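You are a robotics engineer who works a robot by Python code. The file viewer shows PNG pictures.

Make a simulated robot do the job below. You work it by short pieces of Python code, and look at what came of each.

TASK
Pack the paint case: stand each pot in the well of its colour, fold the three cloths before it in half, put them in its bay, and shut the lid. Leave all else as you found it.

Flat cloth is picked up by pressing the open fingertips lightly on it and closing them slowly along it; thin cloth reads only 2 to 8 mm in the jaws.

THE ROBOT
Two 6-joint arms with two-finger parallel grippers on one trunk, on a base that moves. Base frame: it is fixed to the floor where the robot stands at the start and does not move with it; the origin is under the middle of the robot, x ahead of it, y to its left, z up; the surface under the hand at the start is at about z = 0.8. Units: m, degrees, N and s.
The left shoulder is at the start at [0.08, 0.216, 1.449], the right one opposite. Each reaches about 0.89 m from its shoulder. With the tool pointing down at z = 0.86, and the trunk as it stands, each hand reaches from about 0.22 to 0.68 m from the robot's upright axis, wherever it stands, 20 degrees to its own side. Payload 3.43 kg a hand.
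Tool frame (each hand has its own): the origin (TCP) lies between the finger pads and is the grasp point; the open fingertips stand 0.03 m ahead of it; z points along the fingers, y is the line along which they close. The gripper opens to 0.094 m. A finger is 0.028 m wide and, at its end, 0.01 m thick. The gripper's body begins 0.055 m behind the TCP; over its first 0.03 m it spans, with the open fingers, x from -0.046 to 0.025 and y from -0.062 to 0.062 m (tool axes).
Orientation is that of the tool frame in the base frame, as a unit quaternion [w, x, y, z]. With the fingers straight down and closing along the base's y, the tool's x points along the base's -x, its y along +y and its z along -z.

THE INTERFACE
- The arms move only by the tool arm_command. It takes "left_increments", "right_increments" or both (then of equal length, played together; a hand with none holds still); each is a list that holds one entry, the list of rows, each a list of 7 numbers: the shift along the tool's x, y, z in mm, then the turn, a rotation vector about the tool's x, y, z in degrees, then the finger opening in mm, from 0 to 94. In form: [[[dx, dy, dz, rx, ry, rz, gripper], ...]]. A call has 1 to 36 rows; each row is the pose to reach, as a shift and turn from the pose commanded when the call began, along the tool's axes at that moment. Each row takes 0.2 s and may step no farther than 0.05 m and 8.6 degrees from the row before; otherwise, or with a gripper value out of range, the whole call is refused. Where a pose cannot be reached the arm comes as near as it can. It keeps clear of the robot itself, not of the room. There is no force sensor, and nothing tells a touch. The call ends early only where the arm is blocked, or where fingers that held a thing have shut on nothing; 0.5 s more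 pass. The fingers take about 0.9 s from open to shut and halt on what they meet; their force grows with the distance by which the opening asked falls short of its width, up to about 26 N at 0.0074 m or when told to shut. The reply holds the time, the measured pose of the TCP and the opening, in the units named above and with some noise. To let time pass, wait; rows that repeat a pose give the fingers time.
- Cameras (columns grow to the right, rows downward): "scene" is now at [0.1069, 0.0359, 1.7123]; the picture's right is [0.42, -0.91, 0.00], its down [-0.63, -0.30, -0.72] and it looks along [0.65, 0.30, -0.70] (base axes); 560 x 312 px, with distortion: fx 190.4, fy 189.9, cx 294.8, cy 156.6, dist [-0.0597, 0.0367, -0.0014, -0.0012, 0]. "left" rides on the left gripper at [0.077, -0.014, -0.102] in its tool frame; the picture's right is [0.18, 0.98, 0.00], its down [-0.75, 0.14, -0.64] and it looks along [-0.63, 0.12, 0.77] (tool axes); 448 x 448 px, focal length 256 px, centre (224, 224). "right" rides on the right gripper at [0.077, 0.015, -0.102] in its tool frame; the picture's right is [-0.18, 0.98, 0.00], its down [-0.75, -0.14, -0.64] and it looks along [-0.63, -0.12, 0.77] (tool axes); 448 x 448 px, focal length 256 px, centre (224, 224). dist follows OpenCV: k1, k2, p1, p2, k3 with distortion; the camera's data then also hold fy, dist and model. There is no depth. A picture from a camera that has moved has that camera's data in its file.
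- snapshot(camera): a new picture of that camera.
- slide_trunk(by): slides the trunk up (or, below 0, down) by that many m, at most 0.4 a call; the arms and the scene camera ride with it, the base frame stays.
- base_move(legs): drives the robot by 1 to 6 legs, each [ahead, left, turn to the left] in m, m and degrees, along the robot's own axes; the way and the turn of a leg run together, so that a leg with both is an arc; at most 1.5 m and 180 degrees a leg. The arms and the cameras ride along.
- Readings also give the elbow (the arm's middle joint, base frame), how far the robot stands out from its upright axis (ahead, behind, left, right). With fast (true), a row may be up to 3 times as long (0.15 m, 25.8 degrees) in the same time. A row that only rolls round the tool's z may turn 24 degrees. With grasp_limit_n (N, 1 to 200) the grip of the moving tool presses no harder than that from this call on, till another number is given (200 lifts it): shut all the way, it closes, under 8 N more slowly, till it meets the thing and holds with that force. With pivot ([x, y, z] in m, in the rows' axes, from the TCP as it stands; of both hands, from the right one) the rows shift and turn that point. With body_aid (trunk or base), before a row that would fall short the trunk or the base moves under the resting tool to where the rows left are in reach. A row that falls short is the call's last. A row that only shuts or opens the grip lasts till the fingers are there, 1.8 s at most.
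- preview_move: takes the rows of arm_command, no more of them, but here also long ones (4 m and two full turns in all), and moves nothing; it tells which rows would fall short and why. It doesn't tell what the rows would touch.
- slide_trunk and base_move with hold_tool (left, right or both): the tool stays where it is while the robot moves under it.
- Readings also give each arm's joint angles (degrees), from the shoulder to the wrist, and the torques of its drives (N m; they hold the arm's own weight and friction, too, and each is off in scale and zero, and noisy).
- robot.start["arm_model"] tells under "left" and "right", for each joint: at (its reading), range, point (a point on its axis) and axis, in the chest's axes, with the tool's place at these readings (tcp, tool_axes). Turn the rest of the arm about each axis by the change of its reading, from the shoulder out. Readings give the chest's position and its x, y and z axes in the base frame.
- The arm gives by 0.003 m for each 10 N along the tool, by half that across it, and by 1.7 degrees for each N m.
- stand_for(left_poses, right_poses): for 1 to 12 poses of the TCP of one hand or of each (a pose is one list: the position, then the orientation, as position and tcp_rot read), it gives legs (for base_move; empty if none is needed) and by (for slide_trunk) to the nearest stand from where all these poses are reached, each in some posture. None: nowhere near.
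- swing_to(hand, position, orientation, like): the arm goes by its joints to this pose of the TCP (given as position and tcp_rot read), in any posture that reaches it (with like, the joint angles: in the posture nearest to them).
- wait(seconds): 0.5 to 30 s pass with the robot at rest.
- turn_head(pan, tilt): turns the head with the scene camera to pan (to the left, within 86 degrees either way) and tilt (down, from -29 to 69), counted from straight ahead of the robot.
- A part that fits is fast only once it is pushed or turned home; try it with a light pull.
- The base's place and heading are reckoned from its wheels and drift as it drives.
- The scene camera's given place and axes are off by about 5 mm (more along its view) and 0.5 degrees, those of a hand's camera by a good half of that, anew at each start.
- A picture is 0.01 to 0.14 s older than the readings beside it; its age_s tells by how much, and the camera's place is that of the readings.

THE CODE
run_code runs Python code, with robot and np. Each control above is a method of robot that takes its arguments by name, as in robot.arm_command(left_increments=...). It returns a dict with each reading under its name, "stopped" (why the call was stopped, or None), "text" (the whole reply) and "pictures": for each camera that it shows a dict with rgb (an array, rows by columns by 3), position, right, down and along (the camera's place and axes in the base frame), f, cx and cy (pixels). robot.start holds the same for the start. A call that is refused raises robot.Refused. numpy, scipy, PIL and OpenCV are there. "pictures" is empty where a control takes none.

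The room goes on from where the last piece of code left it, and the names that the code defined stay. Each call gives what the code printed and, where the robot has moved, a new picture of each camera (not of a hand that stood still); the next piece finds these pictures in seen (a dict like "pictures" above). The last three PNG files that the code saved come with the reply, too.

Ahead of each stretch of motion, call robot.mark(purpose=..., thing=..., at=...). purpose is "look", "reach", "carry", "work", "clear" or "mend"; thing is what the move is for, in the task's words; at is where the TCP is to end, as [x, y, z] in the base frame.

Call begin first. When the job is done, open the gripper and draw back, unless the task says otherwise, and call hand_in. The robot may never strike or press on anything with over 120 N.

Request:
begin()

```text
The code runs in /workdir/runs/start0.
time_s: 0.0
left_position: [0.4509, 0.4586, 0.9995]
left_tcp_rot: [0.0, 0.0, 1.0, 0.0]
left_gripper_width: 0.094
left_joint angles: [33.2, 16.3, 0.0, 97.3, 0.0, -113.7, -33.2]
left_joint torques: [0.74, 13.81, -0.49, 6.44, 0.02, 0.06, 0.05]
left_elbow: [0.195, 0.291, 1.111]
right_position: [0.6573, -0.0748, 1.1173]
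right_tcp_rot: [0.0, 0.0, 1.0, 0.0]
right_gripper_width: 0.094
right_joint angles: [-13.7, 46.7, 0.0, 67.4, 0.0, -114.1, 13.7]
right_joint torques: [1.35, 20.13, -1.17, 7.82, 0.19, 0.23, 0.25]
right_elbow: [0.361, -0.147, 1.227]
trunk travel left (down, up): [-0.78, 0.06]
robot x, y, heading: [-0.0038, -0.0007, 0.1]
stands out: [0.7, 0.33, 0.52, 0.3]
chest position: [0.0004, 0.0001, 1.4486]
chest axes: [[1.0, 0.0, -0.0003], [0.0, 1.0, -0.0001], [0.0003, 0.0001, 1.0]]
head pan, tilt: [25.1, 44.3]
at 0 s; pictures: scene, right, left
```

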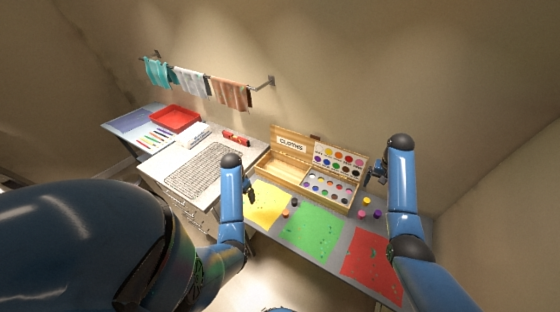

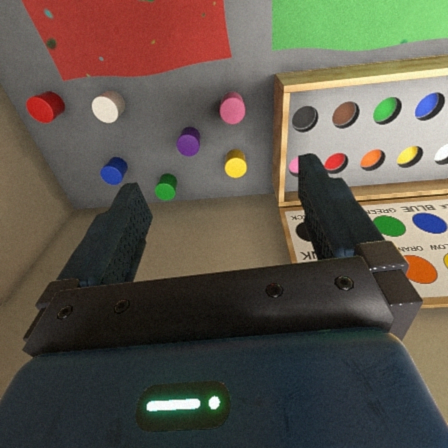

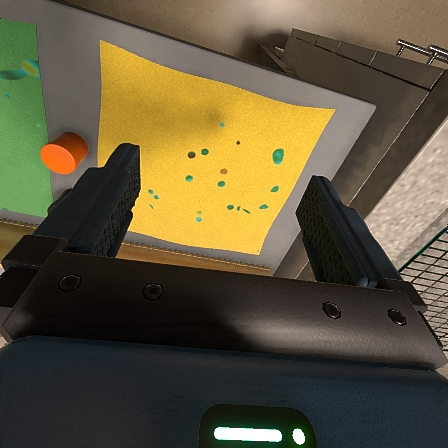

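```python
import numpy as np, cv2, json
from PIL import Image
print(robot.start.keys())
for k,v in robot.start['pictures'].items():
    print(k,{a:(b if a!='rgb' else b.shape) for a,b in v.items()})
print(robot.start['arm_model'])
def save(img,name,s=1,crop=None):
    if crop: img=img[crop[1]:crop[3],crop[0]:crop[2]]
    im=cv2.resize(img,None,fx=s,fy=s,interpolation=cv2.INTER_CUBIC)
    Image.fromarray(im).save(name)
P=robot.start['pictures']
save(P['scene']['rgb'],'a.png',5,(220,100,460,312))
save(P['right']['rgb'],'b.png',2.5)
save(P['left']['rgb'],'c.png',2.5)
```

```text
dict_keys(['stopped', 'text', 'time_s', 'left_position', 'left_tcp_rot', 'left_gripper_width', 'left_joint angles', 'left_joint torques', 'left_elbow', 'right_position', 'right_tcp_rot', 'right_gripper_width', 'right_joint angles', 'right_joint torques', 'right_elbow', 'trunk travel left (down, up)', 'robot x, y, heading', 'stands out', 'chest position', 'chest axes', 'head pan, tilt', 'pictures', 'arm_model'])
scene {'position': array([0.1069, 0.0359, 1.7123]), 'right': array([ 0.4242, -0.9056,  0.    ]), 'down': array([-0.6322, -0.2961, -0.716 ]), 'along': array([ 0.6484,  0.3037, -0.6981]), 'f': 190.4, 'cx': 294.8, 'cy': 156.6, 'fy': 189.9, 'dist': array([-0.0597,  0.0367, -0.0014, -0.0012,  0.    ]), 'model': 'radial', 'age_s': 0.084, 'rgb': (312, 560, 3)}
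right {'position': array([ 0.5801, -0.0604,  1.2178]), 'right': array([ 0.1847,  0.9828, -0.002 ]), 'down': array([ 0.754 , -0.1404,  0.6416]), 'along': array([ 0.6304, -0.1201, -0.767 ]), 'f': 256.1, 'cx': 224.0, 'cy': 224.0, 'age_s': 0.095, 'rgb': (448, 448, 3)}
left {'position': array([0.3745, 0.4442, 1.101 ]), 'right': array([-0.1843,  0.9829, -0.001 ]), 'down': array([0.7541, 0.1419, 0.6413]), 'along': array([ 0.6304,  0.1174, -0.7674]), 'f': 256.1, 'cx': 224.0, 'cy': 224.0, 'age_s': 0.086, 'rgb': (448, 448, 3)}
{'left': {'at': [33.23, 16.33, 0.0, 97.32, -0.01, -113.67, -33.22], 'range': [[-107.0, 107.0], [-66.0, 124.0], [0.0, 0.0], [2.0, 147.0], [-164.0, 164.0], [-115.0, 115.0], [-172.0, 172.0]], 'point': [[0.0796, 0.2155, 0.1021], [0.0796, 0.2155, 0.0003], [0.1052, 0.2323, -0.1041], [0.1947, 0.2909, -0.3371], [0.2849, 0.35, -0.3302], [0.4504, 0.4584, -0.2435], [0.4504, 0.4584, -0.3135]], 'axis': [[-0.0003, -0.0001, 1.0], [0.548, -0.8365, 0.0001], [0.0, 0.0, 0.0], [0.548, -0.8365, 0.0001], [-0.7661, -0.5019, -0.4015], [0.5481, -0.8364, -0.0001], [0.0, -0.0001, 1.0]], 'slides': [False, False, False, False, False, False, False], 'tcp': [0.4504, 0.4584, -0.4485], 'tool_axes': [[-1.0, -0.0002, 0.0], [-0.0002, 1.0, 0.0001], [0.0, 0.0001, -1.0]]}, 'right': {'at': [-13.71, 46.66, 0.0, 67.41, -0.04, -114.1, 13.74], 'range': [[-107.0, 107.0], [-66.0, 124.0], [0.0, 0.0], [2.0, 147.0], [-164.0, 164.0], [-115.0, 115.0], [-172.0, 172.0]], 'point': [[0.0796, -0.2158, 0.1021], [0.0796, -0.2158, 0.0002], [0.1564, -0.197, -0.0744], [0.3604, -0.1472, -0.2215], [0.4652, -0.1216, -0.2139], [0.6568, -0.0749, -0.1257], [0.6567, -0.0749, -0.1957]], 'axis': [[0.0003, 0.0001, -1.0], [0.2371, -0.9715, 0.0], [0.0, 0.0, 0.0], [0.2371, -0.9715, 0.0], [0.8869, 0.2164, 0.4081], [0.2368, -0.9716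, 0.0006], [-0.0001, -0.0006, -1.0]], 'slides': [False, False, False, False, False, False, False], 'tcp': [0.6567, -0.075, -0.3307], 'tool_axes': [[-1.0, 0.0006, 0.0001], [0.0006, 1.0, -0.0006], [-0.0001, -0.0006, -1.0]]}}
at 0 s; pictures: a.png, b.png, c.png
```

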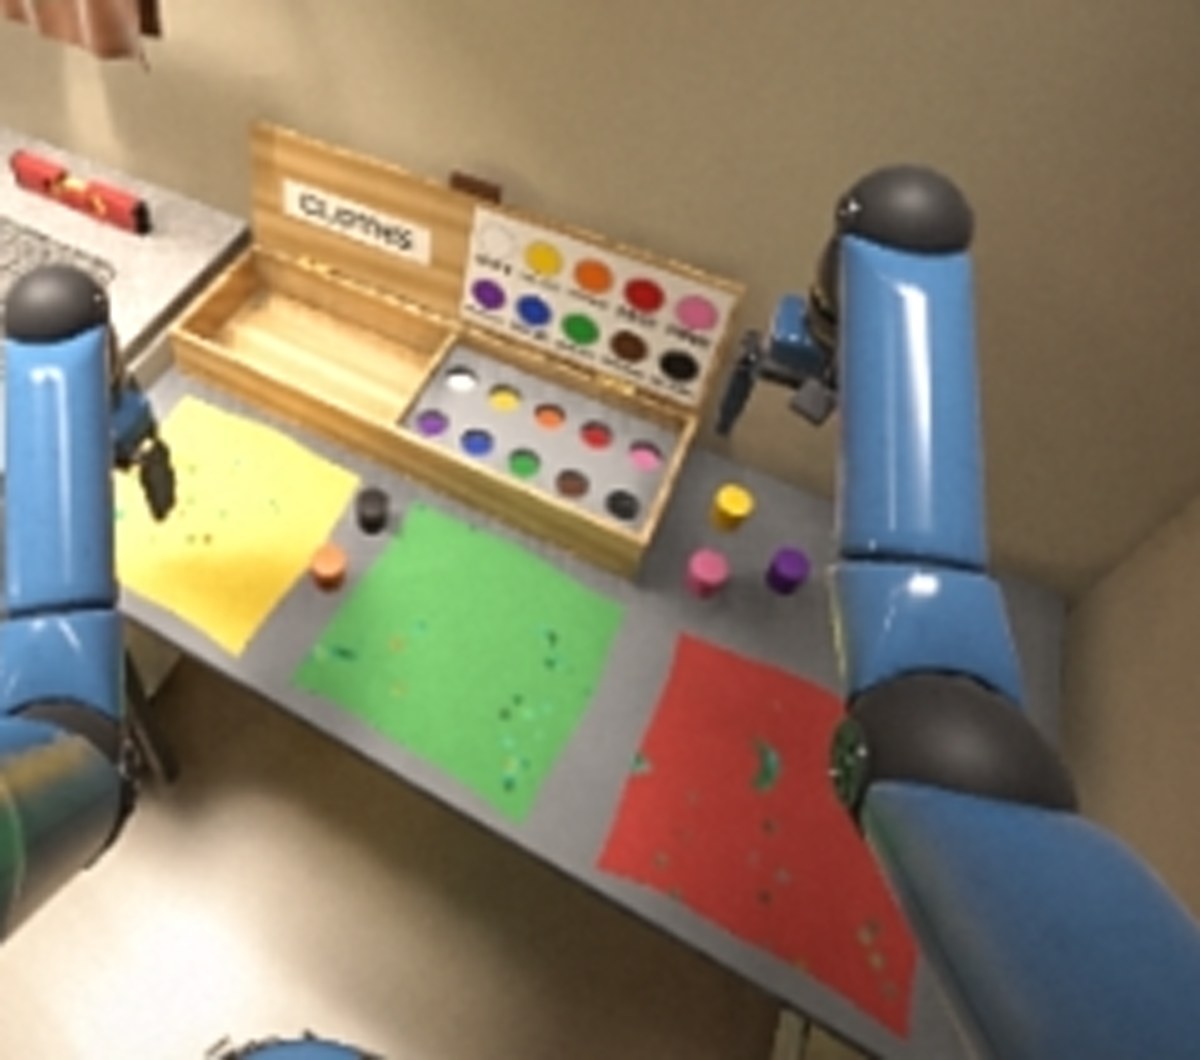

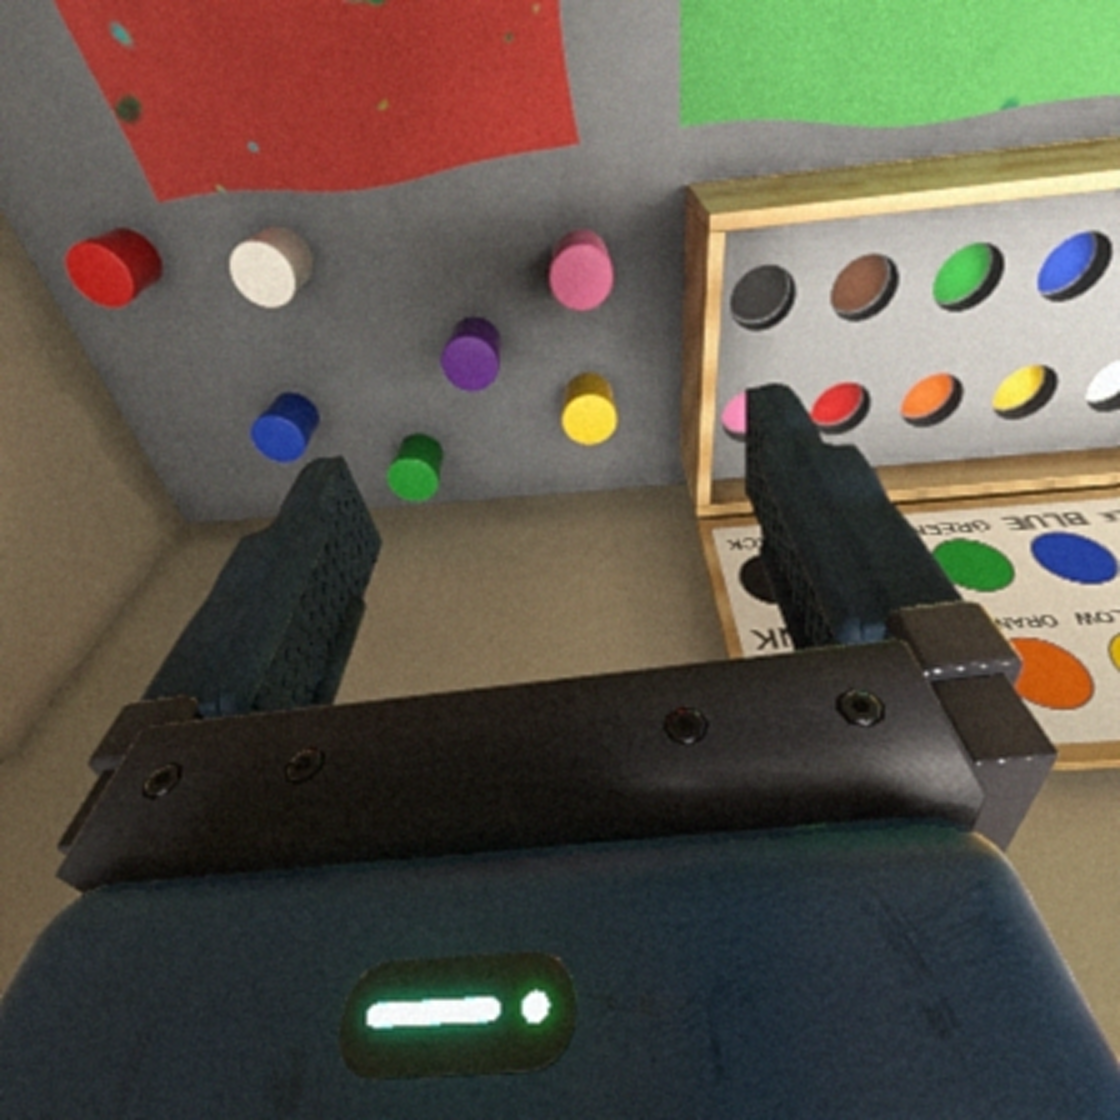

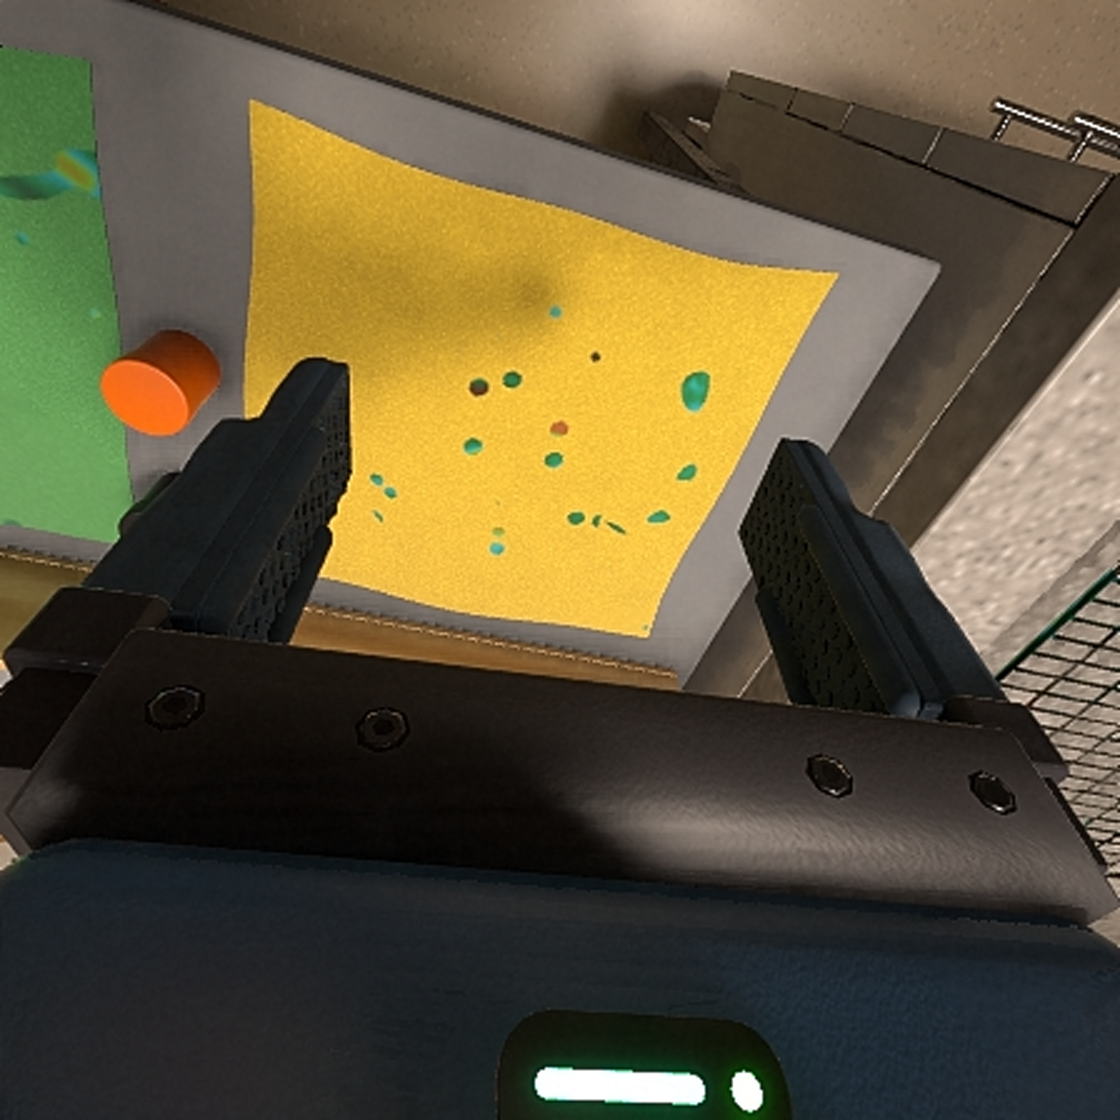

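```python
def ray(c,u,v):
    if 'dist' in c and c.get('dist') is not None:
        K=np.array([[c['f'],0,c['cx']],[0,c.get('fy',c['f']),c['cy']],[0,0,1]])
        p=cv2.undistortPointsIter(np.array([[[u,v]]],float),K,np.array(c['dist'],float),None,None,(3,100,1e-9))[0,0]
    else:
        p=((u-c['cx'])/c['f'],(v-c['cy'])/c['f'])
    d=np.array(c['right'])*p[0]+np.array(c['down'])*p[1]+np.array(c['along'])
    return np.array(c['position']),d/np.linalg.norm(d)
def onz(c,u,v,z):
    o,d=ray(c,u,v); return o+d*(z-o[2])/d[2]
def proj(c,p):
    p=np.atleast_2d(p)-np.array(c['position'])
    q=np.stack([p@c['right'],p@c['down'],p@c['along']],1)
    if 'dist' in c and c.get('dist') is not None:
        K=np.array([[c['f'],0,c['cx']],[0,c.get('fy',c['f']),c['cy']],[0,0,1]])
        r=cv2.projectPoints(q,np.zeros(3),np.zeros(3),K,np.array(c['dist'],float))[0][:,0]
    else:
        r=np.stack([c['cx']+c['f']*q[:,0]/q[:,2],c['cy']+c['f']*q[:,1]/q[:,2]],1)
    return r
def tri(*obs):
    A=np.zeros((3,3));b=np.zeros(3);rs=[]
    for c,u,v in obs:
        o,d=ray(c,u,v);M=np.eye(3)-np.outer(d,d);A+=M;b+=M@o;rs.append((o,M))
    p=np.linalg.solve(A,b)
    return p,[round(float(np.linalg.norm(M@(p-o))),4) for o,M in rs]
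np.set_printoptions(precision=4,suppress=True,linewidth=160)
S,Rr,L=P['scene'],P['right'],P['left']
def s5(u,v): return (S,220+(u+.5)/5-.5,100+(v+.5)/5-.5)
def r25(u,v): return (Rr,(u+.5)/2.5-.5,(v+.5)/2.5-.5)
def l25(u,v): return (L,(u+.5)/2.5-.5,(v+.5)/2.5-.5)
for n,a,b in [('yellow top',s5(733,500),r25(589,419)),('pink top',s5(708,566),r25(581,277)),('purple top',s5(790,563),r25(471,362)),
 ('red cloth FL',s5(682,633),r25(579,143)),('green cloth FR',s5(627,605),r25(681,126)),
 ('black well',s5(622,504),r25(762,296)),('brown well',s5(572,483),r25(864,287)),('green well',s5(524,463),r25(968,276)),('blue well',s5(477,442),r25(1074,265)),
 ('red well',s5(596,434),r25(838,407)),('orange well',s5(549,416),r25(931,399)),('yellow well',s5(504,398),r25(1024,391)),
 ('case corner top FR',s5(641,544),r25(709,215)),('case corner bottom FR',s5(634,580),r25(688,186)),
 ('orange top',s5(328,560),l25(146,395)),('yellow NR',s5(240,655),l25(250,100)),('green NL',s5(294,684),l25(90,59)),('yellow FL',s5(187,396),l25(648,636))]:
    print(n,*tri(a,b))
def ortho(c,z,x0,x1,y0,y1,res=0.001):
    xs=np.arange(x1,x0,-res);ys=np.arange(y1,y0,-res)
    X,Y=np.meshgrid(xs,ys,indexing='ij')
    pts=np.stack([X.ravel(),Y.ravel(),np.full(X.size,z)],1)
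    uv=proj(c,pts).reshape(X.shape+(2,)).astype(np.float32)
    im=cv2.remap(c['rgb'],uv[...,0],uv[...,1],cv2.INTER_CUBIC)
    return im
def grid(im,x0,x1,y0,y1,res,step=0.05):
    im=im.copy()
    for x in np.arange(np.ceil(x0/step)*step,x1,step):
        r=int(round((x1-x)/res)); 
        im[r:r+1,::4]=(255,255,255); cv2.putText(im,'%.2f'%x,(0,r-2),0,0.4,(0,255,255),1)
    for y in np.arange(np.ceil(y0/step)*step,y1,step):
        cc=int(round((y1-y)/res)); im[::4,cc:cc+1]=(255,255,255); cv2.putText(im,'%.2f'%y,(cc+2,12),0,0.4,(0,255,255),1)
    return im
Image.fromarray(grid(ortho(S,0.8,0.15,0.95,-0.55,0.8),0.15,0.95,-0.55,0.8,0.001,0.1)).save('a.png')
save(S['rgb'],'b.png',3)
```

```text
yellow top [ 0.7758 -0.0762  0.8426] [0.0032, 0.0032]
pink top [ 0.6904 -0.0676  0.8361] [0.0026, 0.0026]
purple top [ 0.7221 -0.1412  0.847 ] [0.0014, 0.0014]
red cloth FL [ 0.6312 -0.0608  0.7955] [0.0003, 0.0003]
green cloth FR [ 0.6337 -0.0035  0.8015] [0.0017, 0.0017]
black well [0.7189 0.032  0.8434] [0.0035, 0.0035]
brown well [0.7265 0.0896 0.8378] [0.0027, 0.0027]
green well [0.7312 0.1467 0.8363] [0.002, 0.002]
blue well [0.7366 0.2045 0.8353] [0.0021, 0.0021]
red well [0.8058 0.0844 0.8311] [0.0037, 0.0037]
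orange well [0.8102 0.1426 0.8303] [0.0022, 0.0022]
yellow well [0.8145 0.1999 0.8303] [0.0014, 0.0014]
case corner top FR [0.6664 0.0014 0.8645] [0.004, 0.004]
case corner bottom FR [ 0.6621 -0.0023  0.8055] [0.0014, 0.0014]
orange top [0.531  0.2887 0.8405] [0.0014, 0.0014]
yellow NR [0.4193 0.3312 0.802 ] [0.0017, 0.0017]
green NL [0.4185 0.2708 0.7952] [0.0019, 0.0019]
yellow FL [0.6813 0.5627 0.795 ] [0.0, 0.0]
at 0 s; pictures: a.png, b.png
```

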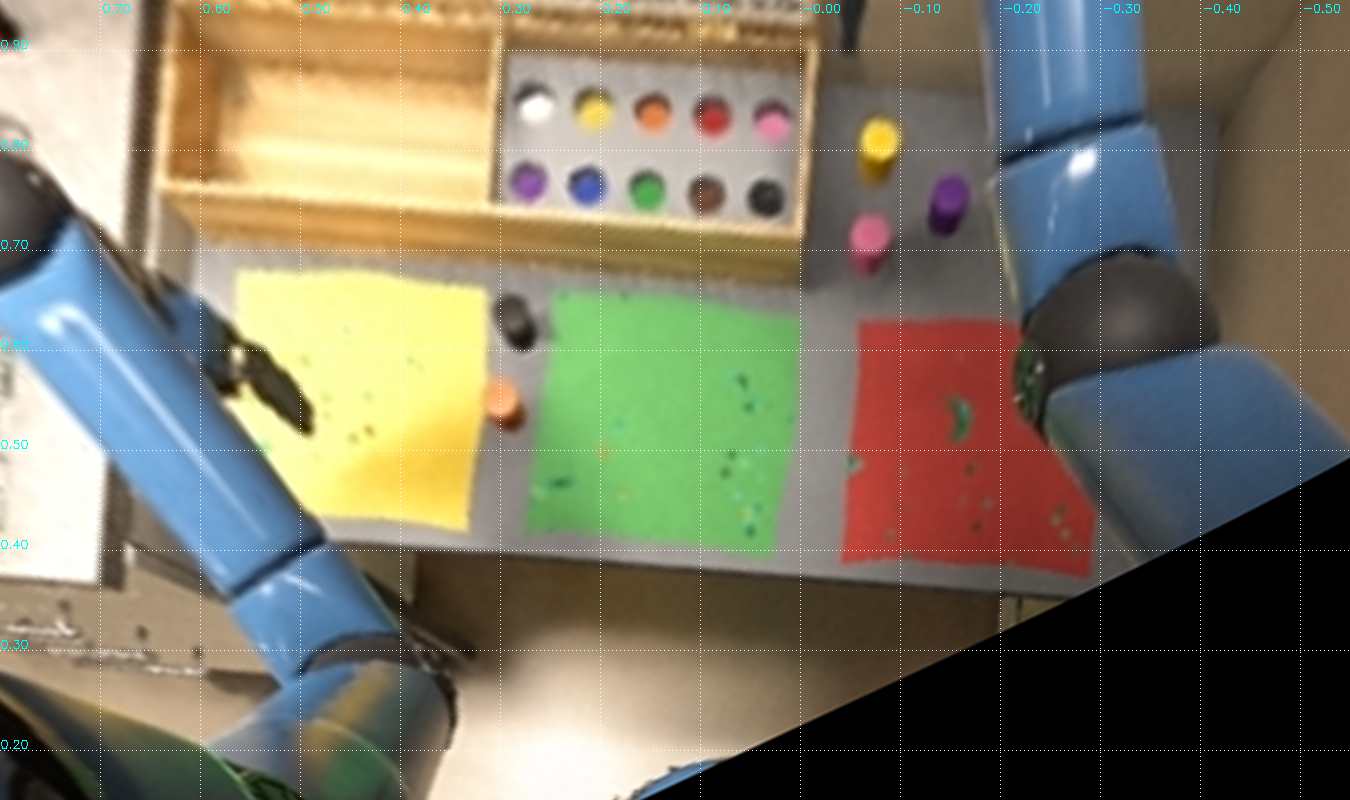

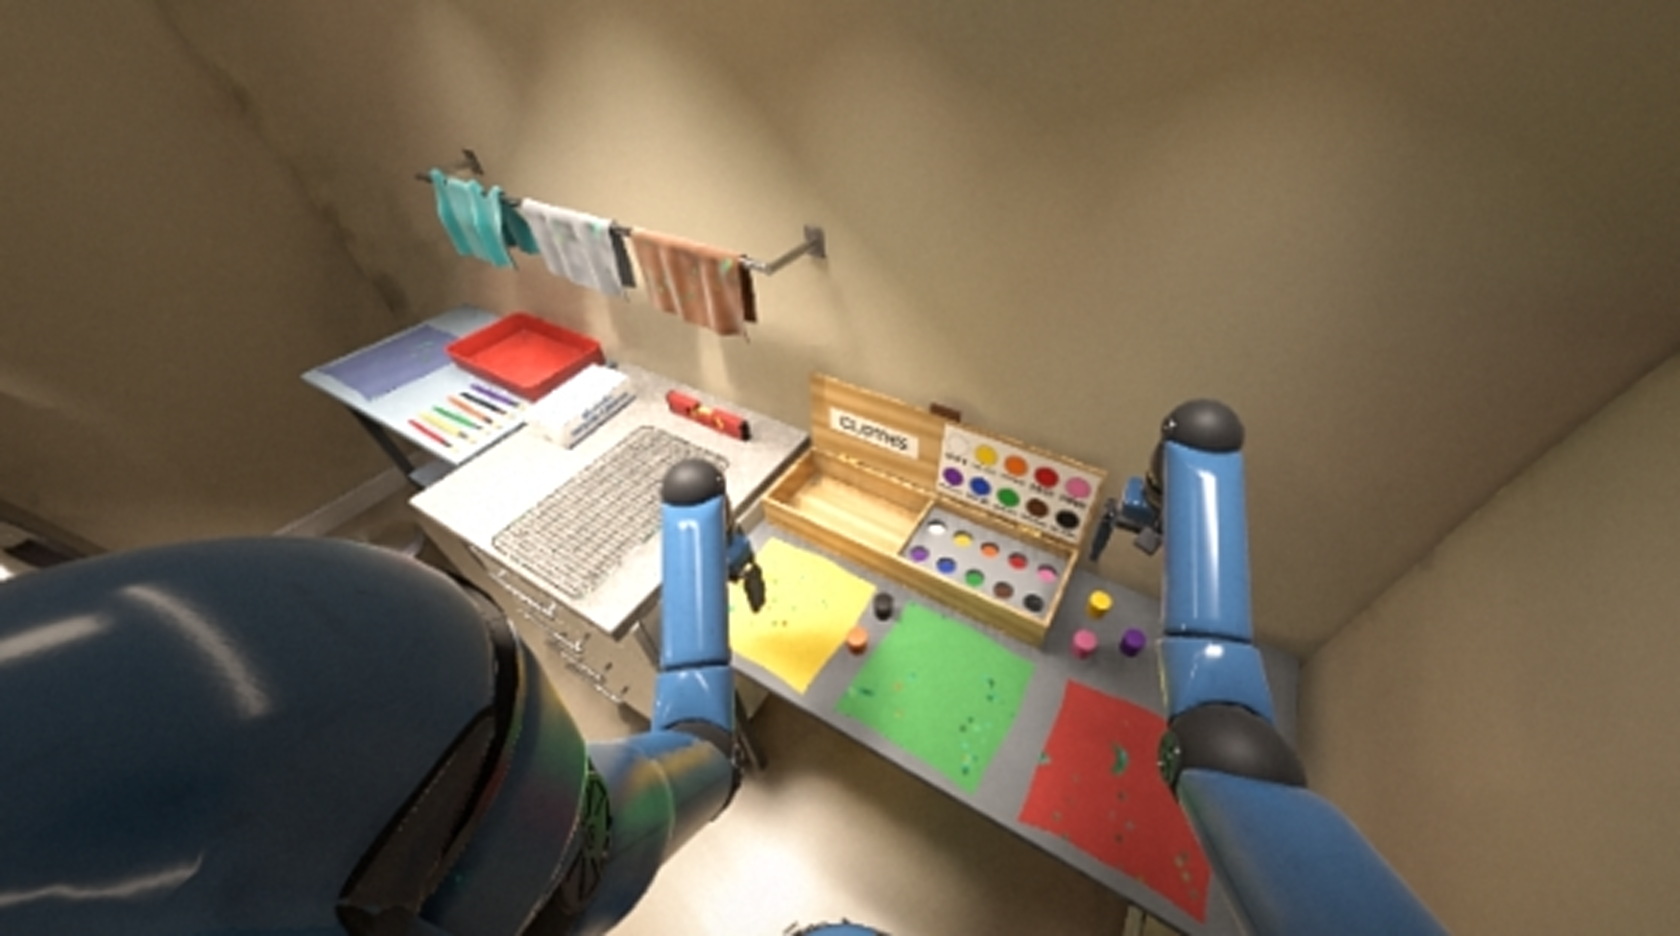

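```python
def snap(cam,n=4):
    rs=[robot.snapshot(camera=cam) for i in range(n)]
    cs=[r['pictures'][cam] for r in rs]
    c=dict(cs[-1]); c['rgb']=np.mean([x['rgb'].astype(float) for x in cs],0).round().astype(np.uint8)
    for k in ['position','right','down','along']: c[k]=np.mean([x[k] for x in cs],0)
    c['reads']=rs
    return c
R0=snap('right',6);L0=snap('left',6);S0=snap('scene',6)
for r in R0['reads']: print(r['time_s'],r['right_position'],r['right_tcp_rot'],r['robot x, y, heading'],r['pictures']['right']['position'],r['pictures']['right']['along'])
print(R0['reads'][0]['text'])
save(R0['rgb'],'a.png',4,(0,60,448,320))
save(S0['rgb'],'b.png',6,(130,150,400,312))
def s3(u,v): return (S,(u+.5)/3-.5,(v+.5)/3-.5)
for z in (0.85,0.9,0.95):
    print('cab corner',z,onz(*s3(615,635),z),onz(*s3(810,437),z))
print('cab corner tri',tri(s3(615,640),l25(1112,178)))
print('table FL corner',onz(*l25(940,265),0.8),'right back',onz(*r25(190,525),0.8),onz(*r25(0,215),0.8), onz(*r25(680,485),0.8))
print('leg foot',onz(*s3(760,768),0),onz(*s3(1135,915),0.0),onz(*s3(1135,915),0.7))
print('base front',onz(*s3(840,920),0.3),onz(*s3(840,920),0.2),onz(*s3(840,920),0.4))
print('lid top right',tri(s5(745,286),r25(790,782)), 'hinge right',tri(s5(700,420),r25(698,515)))
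```

```text
Traceback (most recent call last):
  File "code3", line 10, in <module>
    for r in R0['reads']: print(r['time_s'],r['right_position'],r['right_tcp_rot'],r['robot x, y, heading'],r['pictures']['right']['position'],r['pictures']['right']['along'])
                                ~^^^^^^^^^^
KeyError: 'time_s'
at 0 s; pictures: none, as the robot has not moved
```

```python
print(R0['reads'][0].keys()); print(R0['reads'][0]['text'])
for r in R0['reads']: print(r['pictures']['right']['position'],r['pictures']['right']['along'])
save(R0['rgb'],'a.png',4,(0,60,448,320))
save(S0['rgb'],'b.png',6,(130,150,400,312))
def s3(u,v): return (S,(u+.5)/3-.5,(v+.5)/3-.5)
for z in (0.85,0.9,0.95):
    print('cab corner',z,onz(*s3(615,635),z),onz(*s3(810,437),z))
print('cab corner tri',tri(s3(615,640),l25(1112,178)))
print('table FL corner',onz(*l25(940,265),0.8),'right back',onz(*r25(190,525),0.8),onz(*r25(0,215),0.8), onz(*r25(680,485),0.8))
print('leg foot',onz(*s3(760,768),0),onz(*s3(1135,915),0.0),onz(*s3(1135,915),0.7))
print('base front',onz(*s3(840,920),0.3),onz(*s3(840,920),0.2),onz(*s3(840,920),0.4))
print('lid top right',tri(s5(745,286),r25(790,782)), 'hinge right',tri(s5(700,420),r25(698,515)))
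```

```text
dict_keys(['stopped', 'text', 'taken', 'pictures'])
taken
[ 0.5801 -0.0604  1.2178] [ 0.6304 -0.1201 -0.767 ]
[ 0.5801 -0.0604  1.2178] [ 0.6304 -0.1201 -0.767 ]
[ 0.5801 -0.0604  1.2178] [ 0.6304 -0.1201 -0.767 ]
[ 0.5801 -0.0604  1.2178] [ 0.6304 -0.1201 -0.767 ]
[ 0.5801 -0.0604  1.2178] [ 0.6304 -0.1201 -0.767 ]
[ 0.5801 -0.0604  1.2178] [ 0.6304 -0.1201 -0.767 ]
cab corner 0.85 [0.3533 0.6549 0.85  ] [0.9354 0.6158 0.85  ]
cab corner 0.9 [0.339 0.619 0.9  ] [0.8873 0.5822 0.9   ]
cab corner 0.95 [0.3248 0.5831 0.95  ] [0.8393 0.5485 0.95  ]
cab corner tri (array([0.3818, 0.7384, 0.719 ]), [0.0022, 0.0022])
table FL corner [0.4234 0.6235 0.8   ] right back [ 0.831  -0.4155  0.8   ] [ 0.6032 -0.4005  0.8   ] [ 0.8653 -0.021   0.8   ]
leg foot [0.4533 0.589  0.    ] [ 0.5532 -0.4241  0.    ] [ 0.3707 -0.236   0.7   ]
base front [0.2196 0.1872 0.3   ] [0.2276 0.198  0.2   ] [0.2116 0.1765 0.4   ]
lid top right (array([ 0.8617, -0.0092,  1.0603]), [0.0036, 0.0036]) hinge right (array([ 0.8436, -0.017 ,  0.8718]), [0.0012, 0.0012])
at 0 s; pictures: a.png, b.png
```

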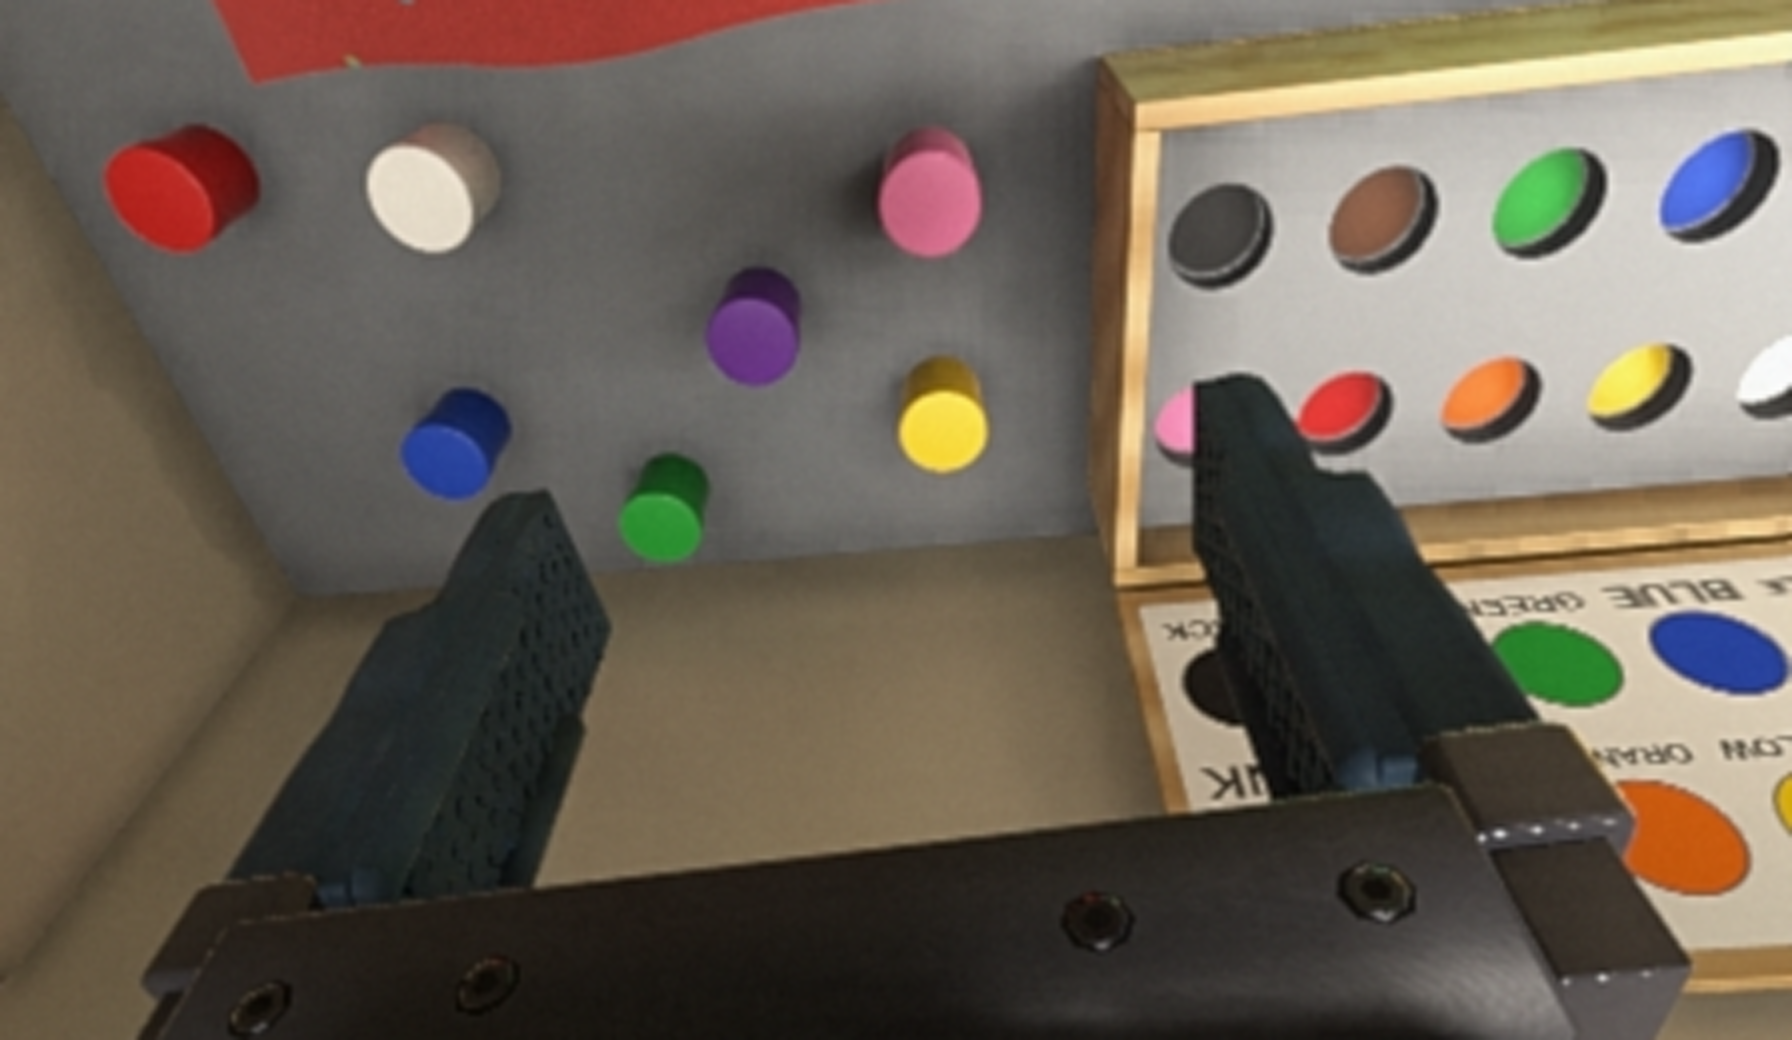

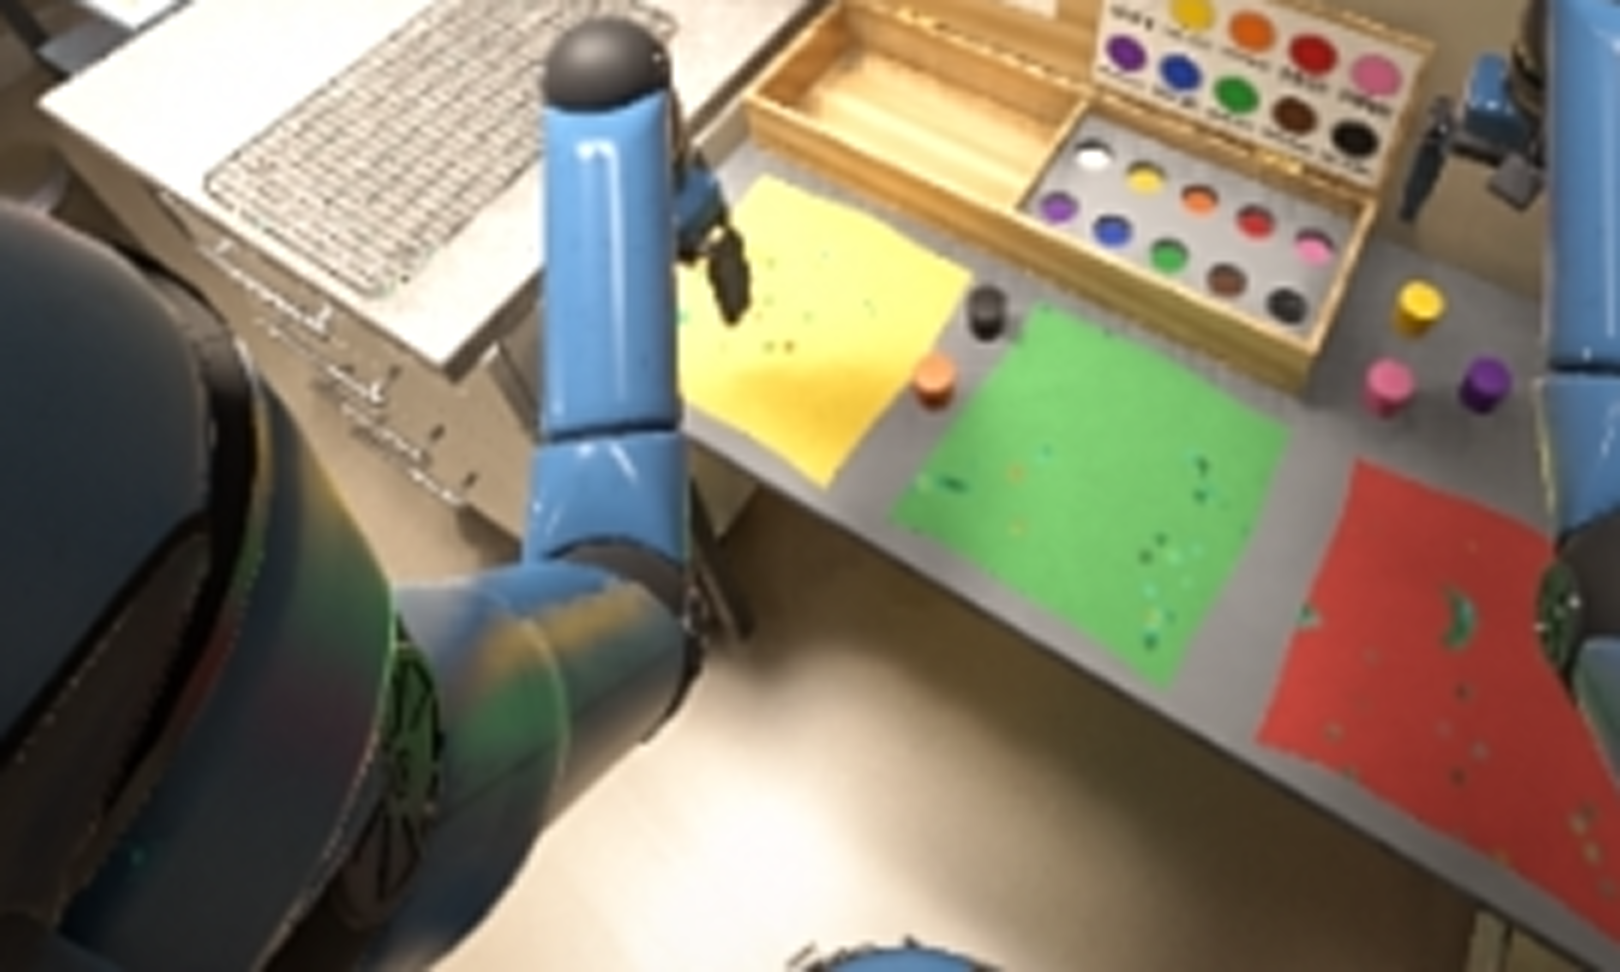

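```python
from scipy.spatial.transform import Rotation as Rot, Slerp
from scipy.optimize import least_squares
AM=robot.start['arm_model']
def fk_chest(h,q):
    m=AM[h];T=np.eye(4);pts=[]
    for i in range(7):
        ax=np.array(m['axis'][i]);p=np.array(m['point'][i])
        pts.append(T[:3,:3]@p+T[:3,3])
        if np.linalg.norm(ax)<.5: continue
        R=Rot.from_rotvec(ax/np.linalg.norm(ax)*np.radians(q[i]-m['at'][i])).as_matrix()
        M=np.eye(4);M[:3,:3]=R;M[:3,3]=p-R@p;T=T@M
    return T[:3,:3]@np.array(m['tcp'])+T[:3,3],T[:3,:3]@np.array(m['tool_axes']).T,pts
def ik(h,p,R,chest,q0=None,yaw=0):
    m=AM[h];Z=Rot.from_euler('z',yaw,degrees=True).as_matrix()
    pc=Z.T@(np.array(p)-np.array(chest));Rc=Z.T@R
    idx=[0,1,3,4,5,6];q0=np.array(m['at'] if q0 is None else q0,float)
    lo=np.array([m['range'][i][0] for i in idx]);hi=np.array([m['range'][i][1] for i in idx])
    def f(x):
        q=np.zeros(7);q[idx]=x;a,b,_=fk_chest(h,q)
        return np.r_[(a-pc)*1000,Rot.from_matrix(b.T@Rc).as_rotvec()*300]
    s=least_squares(f,np.clip(q0[idx],lo+.1,hi-.1),bounds=(lo,hi),max_nfev=60)
    q=np.zeros(7);q[idx]=s.x
    return q,float(np.linalg.norm(s.fun))
RD=np.diag([-1.,1,-1])
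def ori(yaw=0,pitch=0,roll=0):
    # pitch>0: fingers point forward (hand leans toward robot); roll>0: fingers point to +y
    return (Rot.from_euler('z',yaw,degrees=True)*Rot.from_euler('y',-pitch,degrees=True)*Rot.from_euler('x',roll,degrees=True)).as_matrix()@RD
print(ori(0,30)[:,2],ori(0,0,30)[:,2])
Image.fromarray(grid(ortho(R0,0.838,0.6,0.9,-0.4,0.32,0.0005),0.6,0.9,-0.4,0.32,0.0005)).save('a.png')
Image.fromarray(grid(ortho(R0,0.865,0.6,0.9,-0.1,0.32,0.0004),0.6,0.9,-0.1,0.32,0.0004)).save('b.png')
Image.fromarray(grid(ortho(L0,0.8,0.35,0.75,0.2,0.75,0.0005),0.35,0.75,0.2,0.75,0.0005)).save('c.png')
for ch in [(0,0,1.449),(0,0,1.25),(0.1,0,1.35),(0.12,0,1.3),(0.12,0.05,1.3),(0.15,0.05,1.35)]:
    print(ch)
    for h,p in [('right',(0.8,-0.2,0.84)),('right',(0.66,-0.32,0.84)),('right',(0.81,0.2,0.86)),('right',(0.81,0.26,0.93)),('right',(0.53,0.29,0.84)),('left',(0.53,0.29,0.84)),('left',(0.53,0.29,0.93)),('left',(0.72,0.03,0.86)),('left',(0.81,0.14,0.93))]:
        q,e=ik(h,p,ori(-3.5),ch);print('  ',h,p,q.round(0),round(e,1))
```

```text
[ 0.5    0.    -0.866] [ 0.     0.5   -0.866]
(0, 0, 1.449)
   right (0.8, -0.2, 0.84) [ -1.  53.   0.  12.  -0. -55.   5.] 124.4
   right (0.66, -0.32, 0.84) [ 10.  49.   0.  12.  -0. -59.  -7.] 27.0
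   right (0.81, 0.2, 0.86) [-30.  57.   0.  12.   0. -52.  33.] 209.7
   right (0.81, 0.26, 0.93) [-33.  62.   0.  12.   0. -56.  37.] 209.3
   right (0.53, 0.29, 0.84) [-48.  52.   0.  12.   0. -56.  52.] 91.6
   left (0.53, 0.29, 0.84) [  9.  18.   0.  66.   0. -84. -13.] 0.0
   left (0.53, 0.29, 0.93) [   9.   16.    0.   84.    0. -101.  -13.] 0.0
   left (0.72, 0.03, 0.86) [-16.  53.   0.  12.   0. -59.  13.] 74.4
   left (0.81, 0.14, 0.93) [ -6.  60.   0.  12.   0. -63.   2.] 98.3
(0, 0, 1.25)
   right (0.8, -0.2, 0.84) [ -1.  68.   0.  12.  -0. -75.   5.] 54.8
   right (0.66, -0.32, 0.84) [  10.   42.    0.   61.   -0. -103.   -7.] 0.0
   right (0.81, 0.2, 0.86) [-30.  70.   0.  12.   0. -68.  33.] 148.9
   right (0.81, 0.26, 0.93) [-33.  76.   0.  12.   0. -72.  37.] 163.5
   right (0.53, 0.29, 0.84) [-48.  67.   0.  12.   0. -78.  52.] 19.9
   left (0.53, 0.29, 0.84) [   9.   19.    0.   98.    0. -115.  -13.] 17.6
   left (0.53, 0.29, 0.93) [   9.   21.    0.  103.    0. -115.  -13.] 79.8
   left (0.72, 0.03, 0.86) [-16.  69.   0.  12.   0. -80.  13.] 6.6
   left (0.81, 0.14, 0.93) [ -6.  75.   0.  12.   0. -82.   2.] 49.2
(0.1, 0, 1.35)
   right (0.8, -0.2, 0.84) [ -1.  58.   0.  12.  -0. -70.   5.] 6.5
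   right (0.66, -0.32, 0.84) [ 12.  22.   0.  77.  -0. -99.  -9.] 0.0
   right (0.81, 0.2, 0.86) [-33.  62.   0.  12.   0. -65.  37.] 105.2
   right (0.81, 0.26, 0.93) [-37.  68.   0.  12.   0. -69.  41.] 113.6
   right (0.53, 0.29, 0.84) [-55.  58.   0.  12.   0. -70.  59.] 2.4
   left (0.53, 0.29, 0.84) [  12.    1.    0.  106.    0. -107.  -15.] 0.0
   left (0.53, 0.29, 0.93) [  12.    2.    0.  117.    0. -115.  -15.] 31.5
   left (0.72, 0.03, 0.86) [-19.  38.   0.  55.   0. -93.  15.] 0.0
   left (0.81, 0.14, 0.93) [ -7.  55.   0.  35.   0. -90.   3.] 0.0
(0.12, 0, 1.3)
   right (0.8, -0.2, 0.84) [ -1.  45.   0.  47.  -0. -92.   5.] 0.0
   right (0.66, -0.32, 0.84) [  13.   20.    0.   89.   -0. -110.   -9.] 0.0
   right (0.81, 0.2, 0.86) [-34.  66.   0.  12.   0. -71.  38.] 77.0
   right (0.81, 0.26, 0.93) [-38.  71.   0.  12.   0. -75.  41.] 89.9
   right (0.53, 0.29, 0.84) [-57.  46.   0.  46.   0. -91.  60.] 0.0
   left (0.53, 0.29, 0.84) [  13.   -0.    0.  116.    0. -115.  -16.] 4.8
   left (0.53, 0.29, 0.93) [  13.   -2.    0.  126.    0. -115.  -16.] 67.8
   left (0.72, 0.03, 0.86) [ -20.   34.    0.   70.    0. -104.   16.] 0.0
   left (0.81, 0.14, 0.93) [  -7.   49.    0.   55.    0. -105.    4.] 0.0
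(0.12, 0.05, 1.3)
   right (0.8, -0.2, 0.84) [  3.  45.   0.  47.  -0. -92.   0.] 0.0
   right (0.66, -0.32, 0.84) [  19.   22.    0.   86.   -0. -108.  -15.] 0.0
   right (0.81, 0.2, 0.86) [-31.  65.   0.  12.   0. -72.  34.] 55.3
   right (0.81, 0.26, 0.93) [-35.  71.   0.  12.   0. -77.  38.] 65.5
   right (0.53, 0.29, 0.84) [-54.  36.   0.  63.   0. -99.  58.] 0.0
   left (0.53, 0.29, 0.84) [   4.   -2.    0.  117.    0. -115.   -8.] 5.2
   left (0.53, 0.29, 0.93) [   4.   -3.    0.  128.    0. -115.   -8.] 68.1
   left (0.72, 0.03, 0.86) [ -24.   38.    0.   63.    0. -102.   21.] 0.0
   left (0.81, 0.14, 0.93) [ -12.   51.    0.   52.    0. -103.    8.] 0.0
(0.15, 0.05, 1.35)
   right (0.8, -0.2, 0.84) [  3.  39.   0.  50.  -0. -89.   0.] 0.0
   right (0.66, -0.32, 0.84) [  20.   17.    0.   86.   -0. -102.  -16.] 0.0
   right (0.81, 0.2, 0.86) [-32.  61.   0.  12.   0. -69.  36.] 50.2
   right (0.81, 0.26, 0.93) [-36.  67.   0.  12.   0. -74.  40.] 56.6
   right (0.53, 0.29, 0.84) [-57.  33.   0.  60.   0. -93.  60.] 0.0
   left (0.53, 0.29, 0.84) [   5.   -8.    0.  115.    0. -107.   -8.] 0.0
   left (0.53, 0.29, 0.93) [   5.   -7.    0.  127.    0. -115.   -8.] 33.7
   left (0.72, 0.03, 0.86) [-26.  32.   0.  65.   0. -97.  22.] 0.0
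   left (0.81, 0.14, 0.93) [ -12.   43.    0.   58.    0. -101.    9.] 0.0
at 0 s; pictures: a.png, b.png, c.png
```

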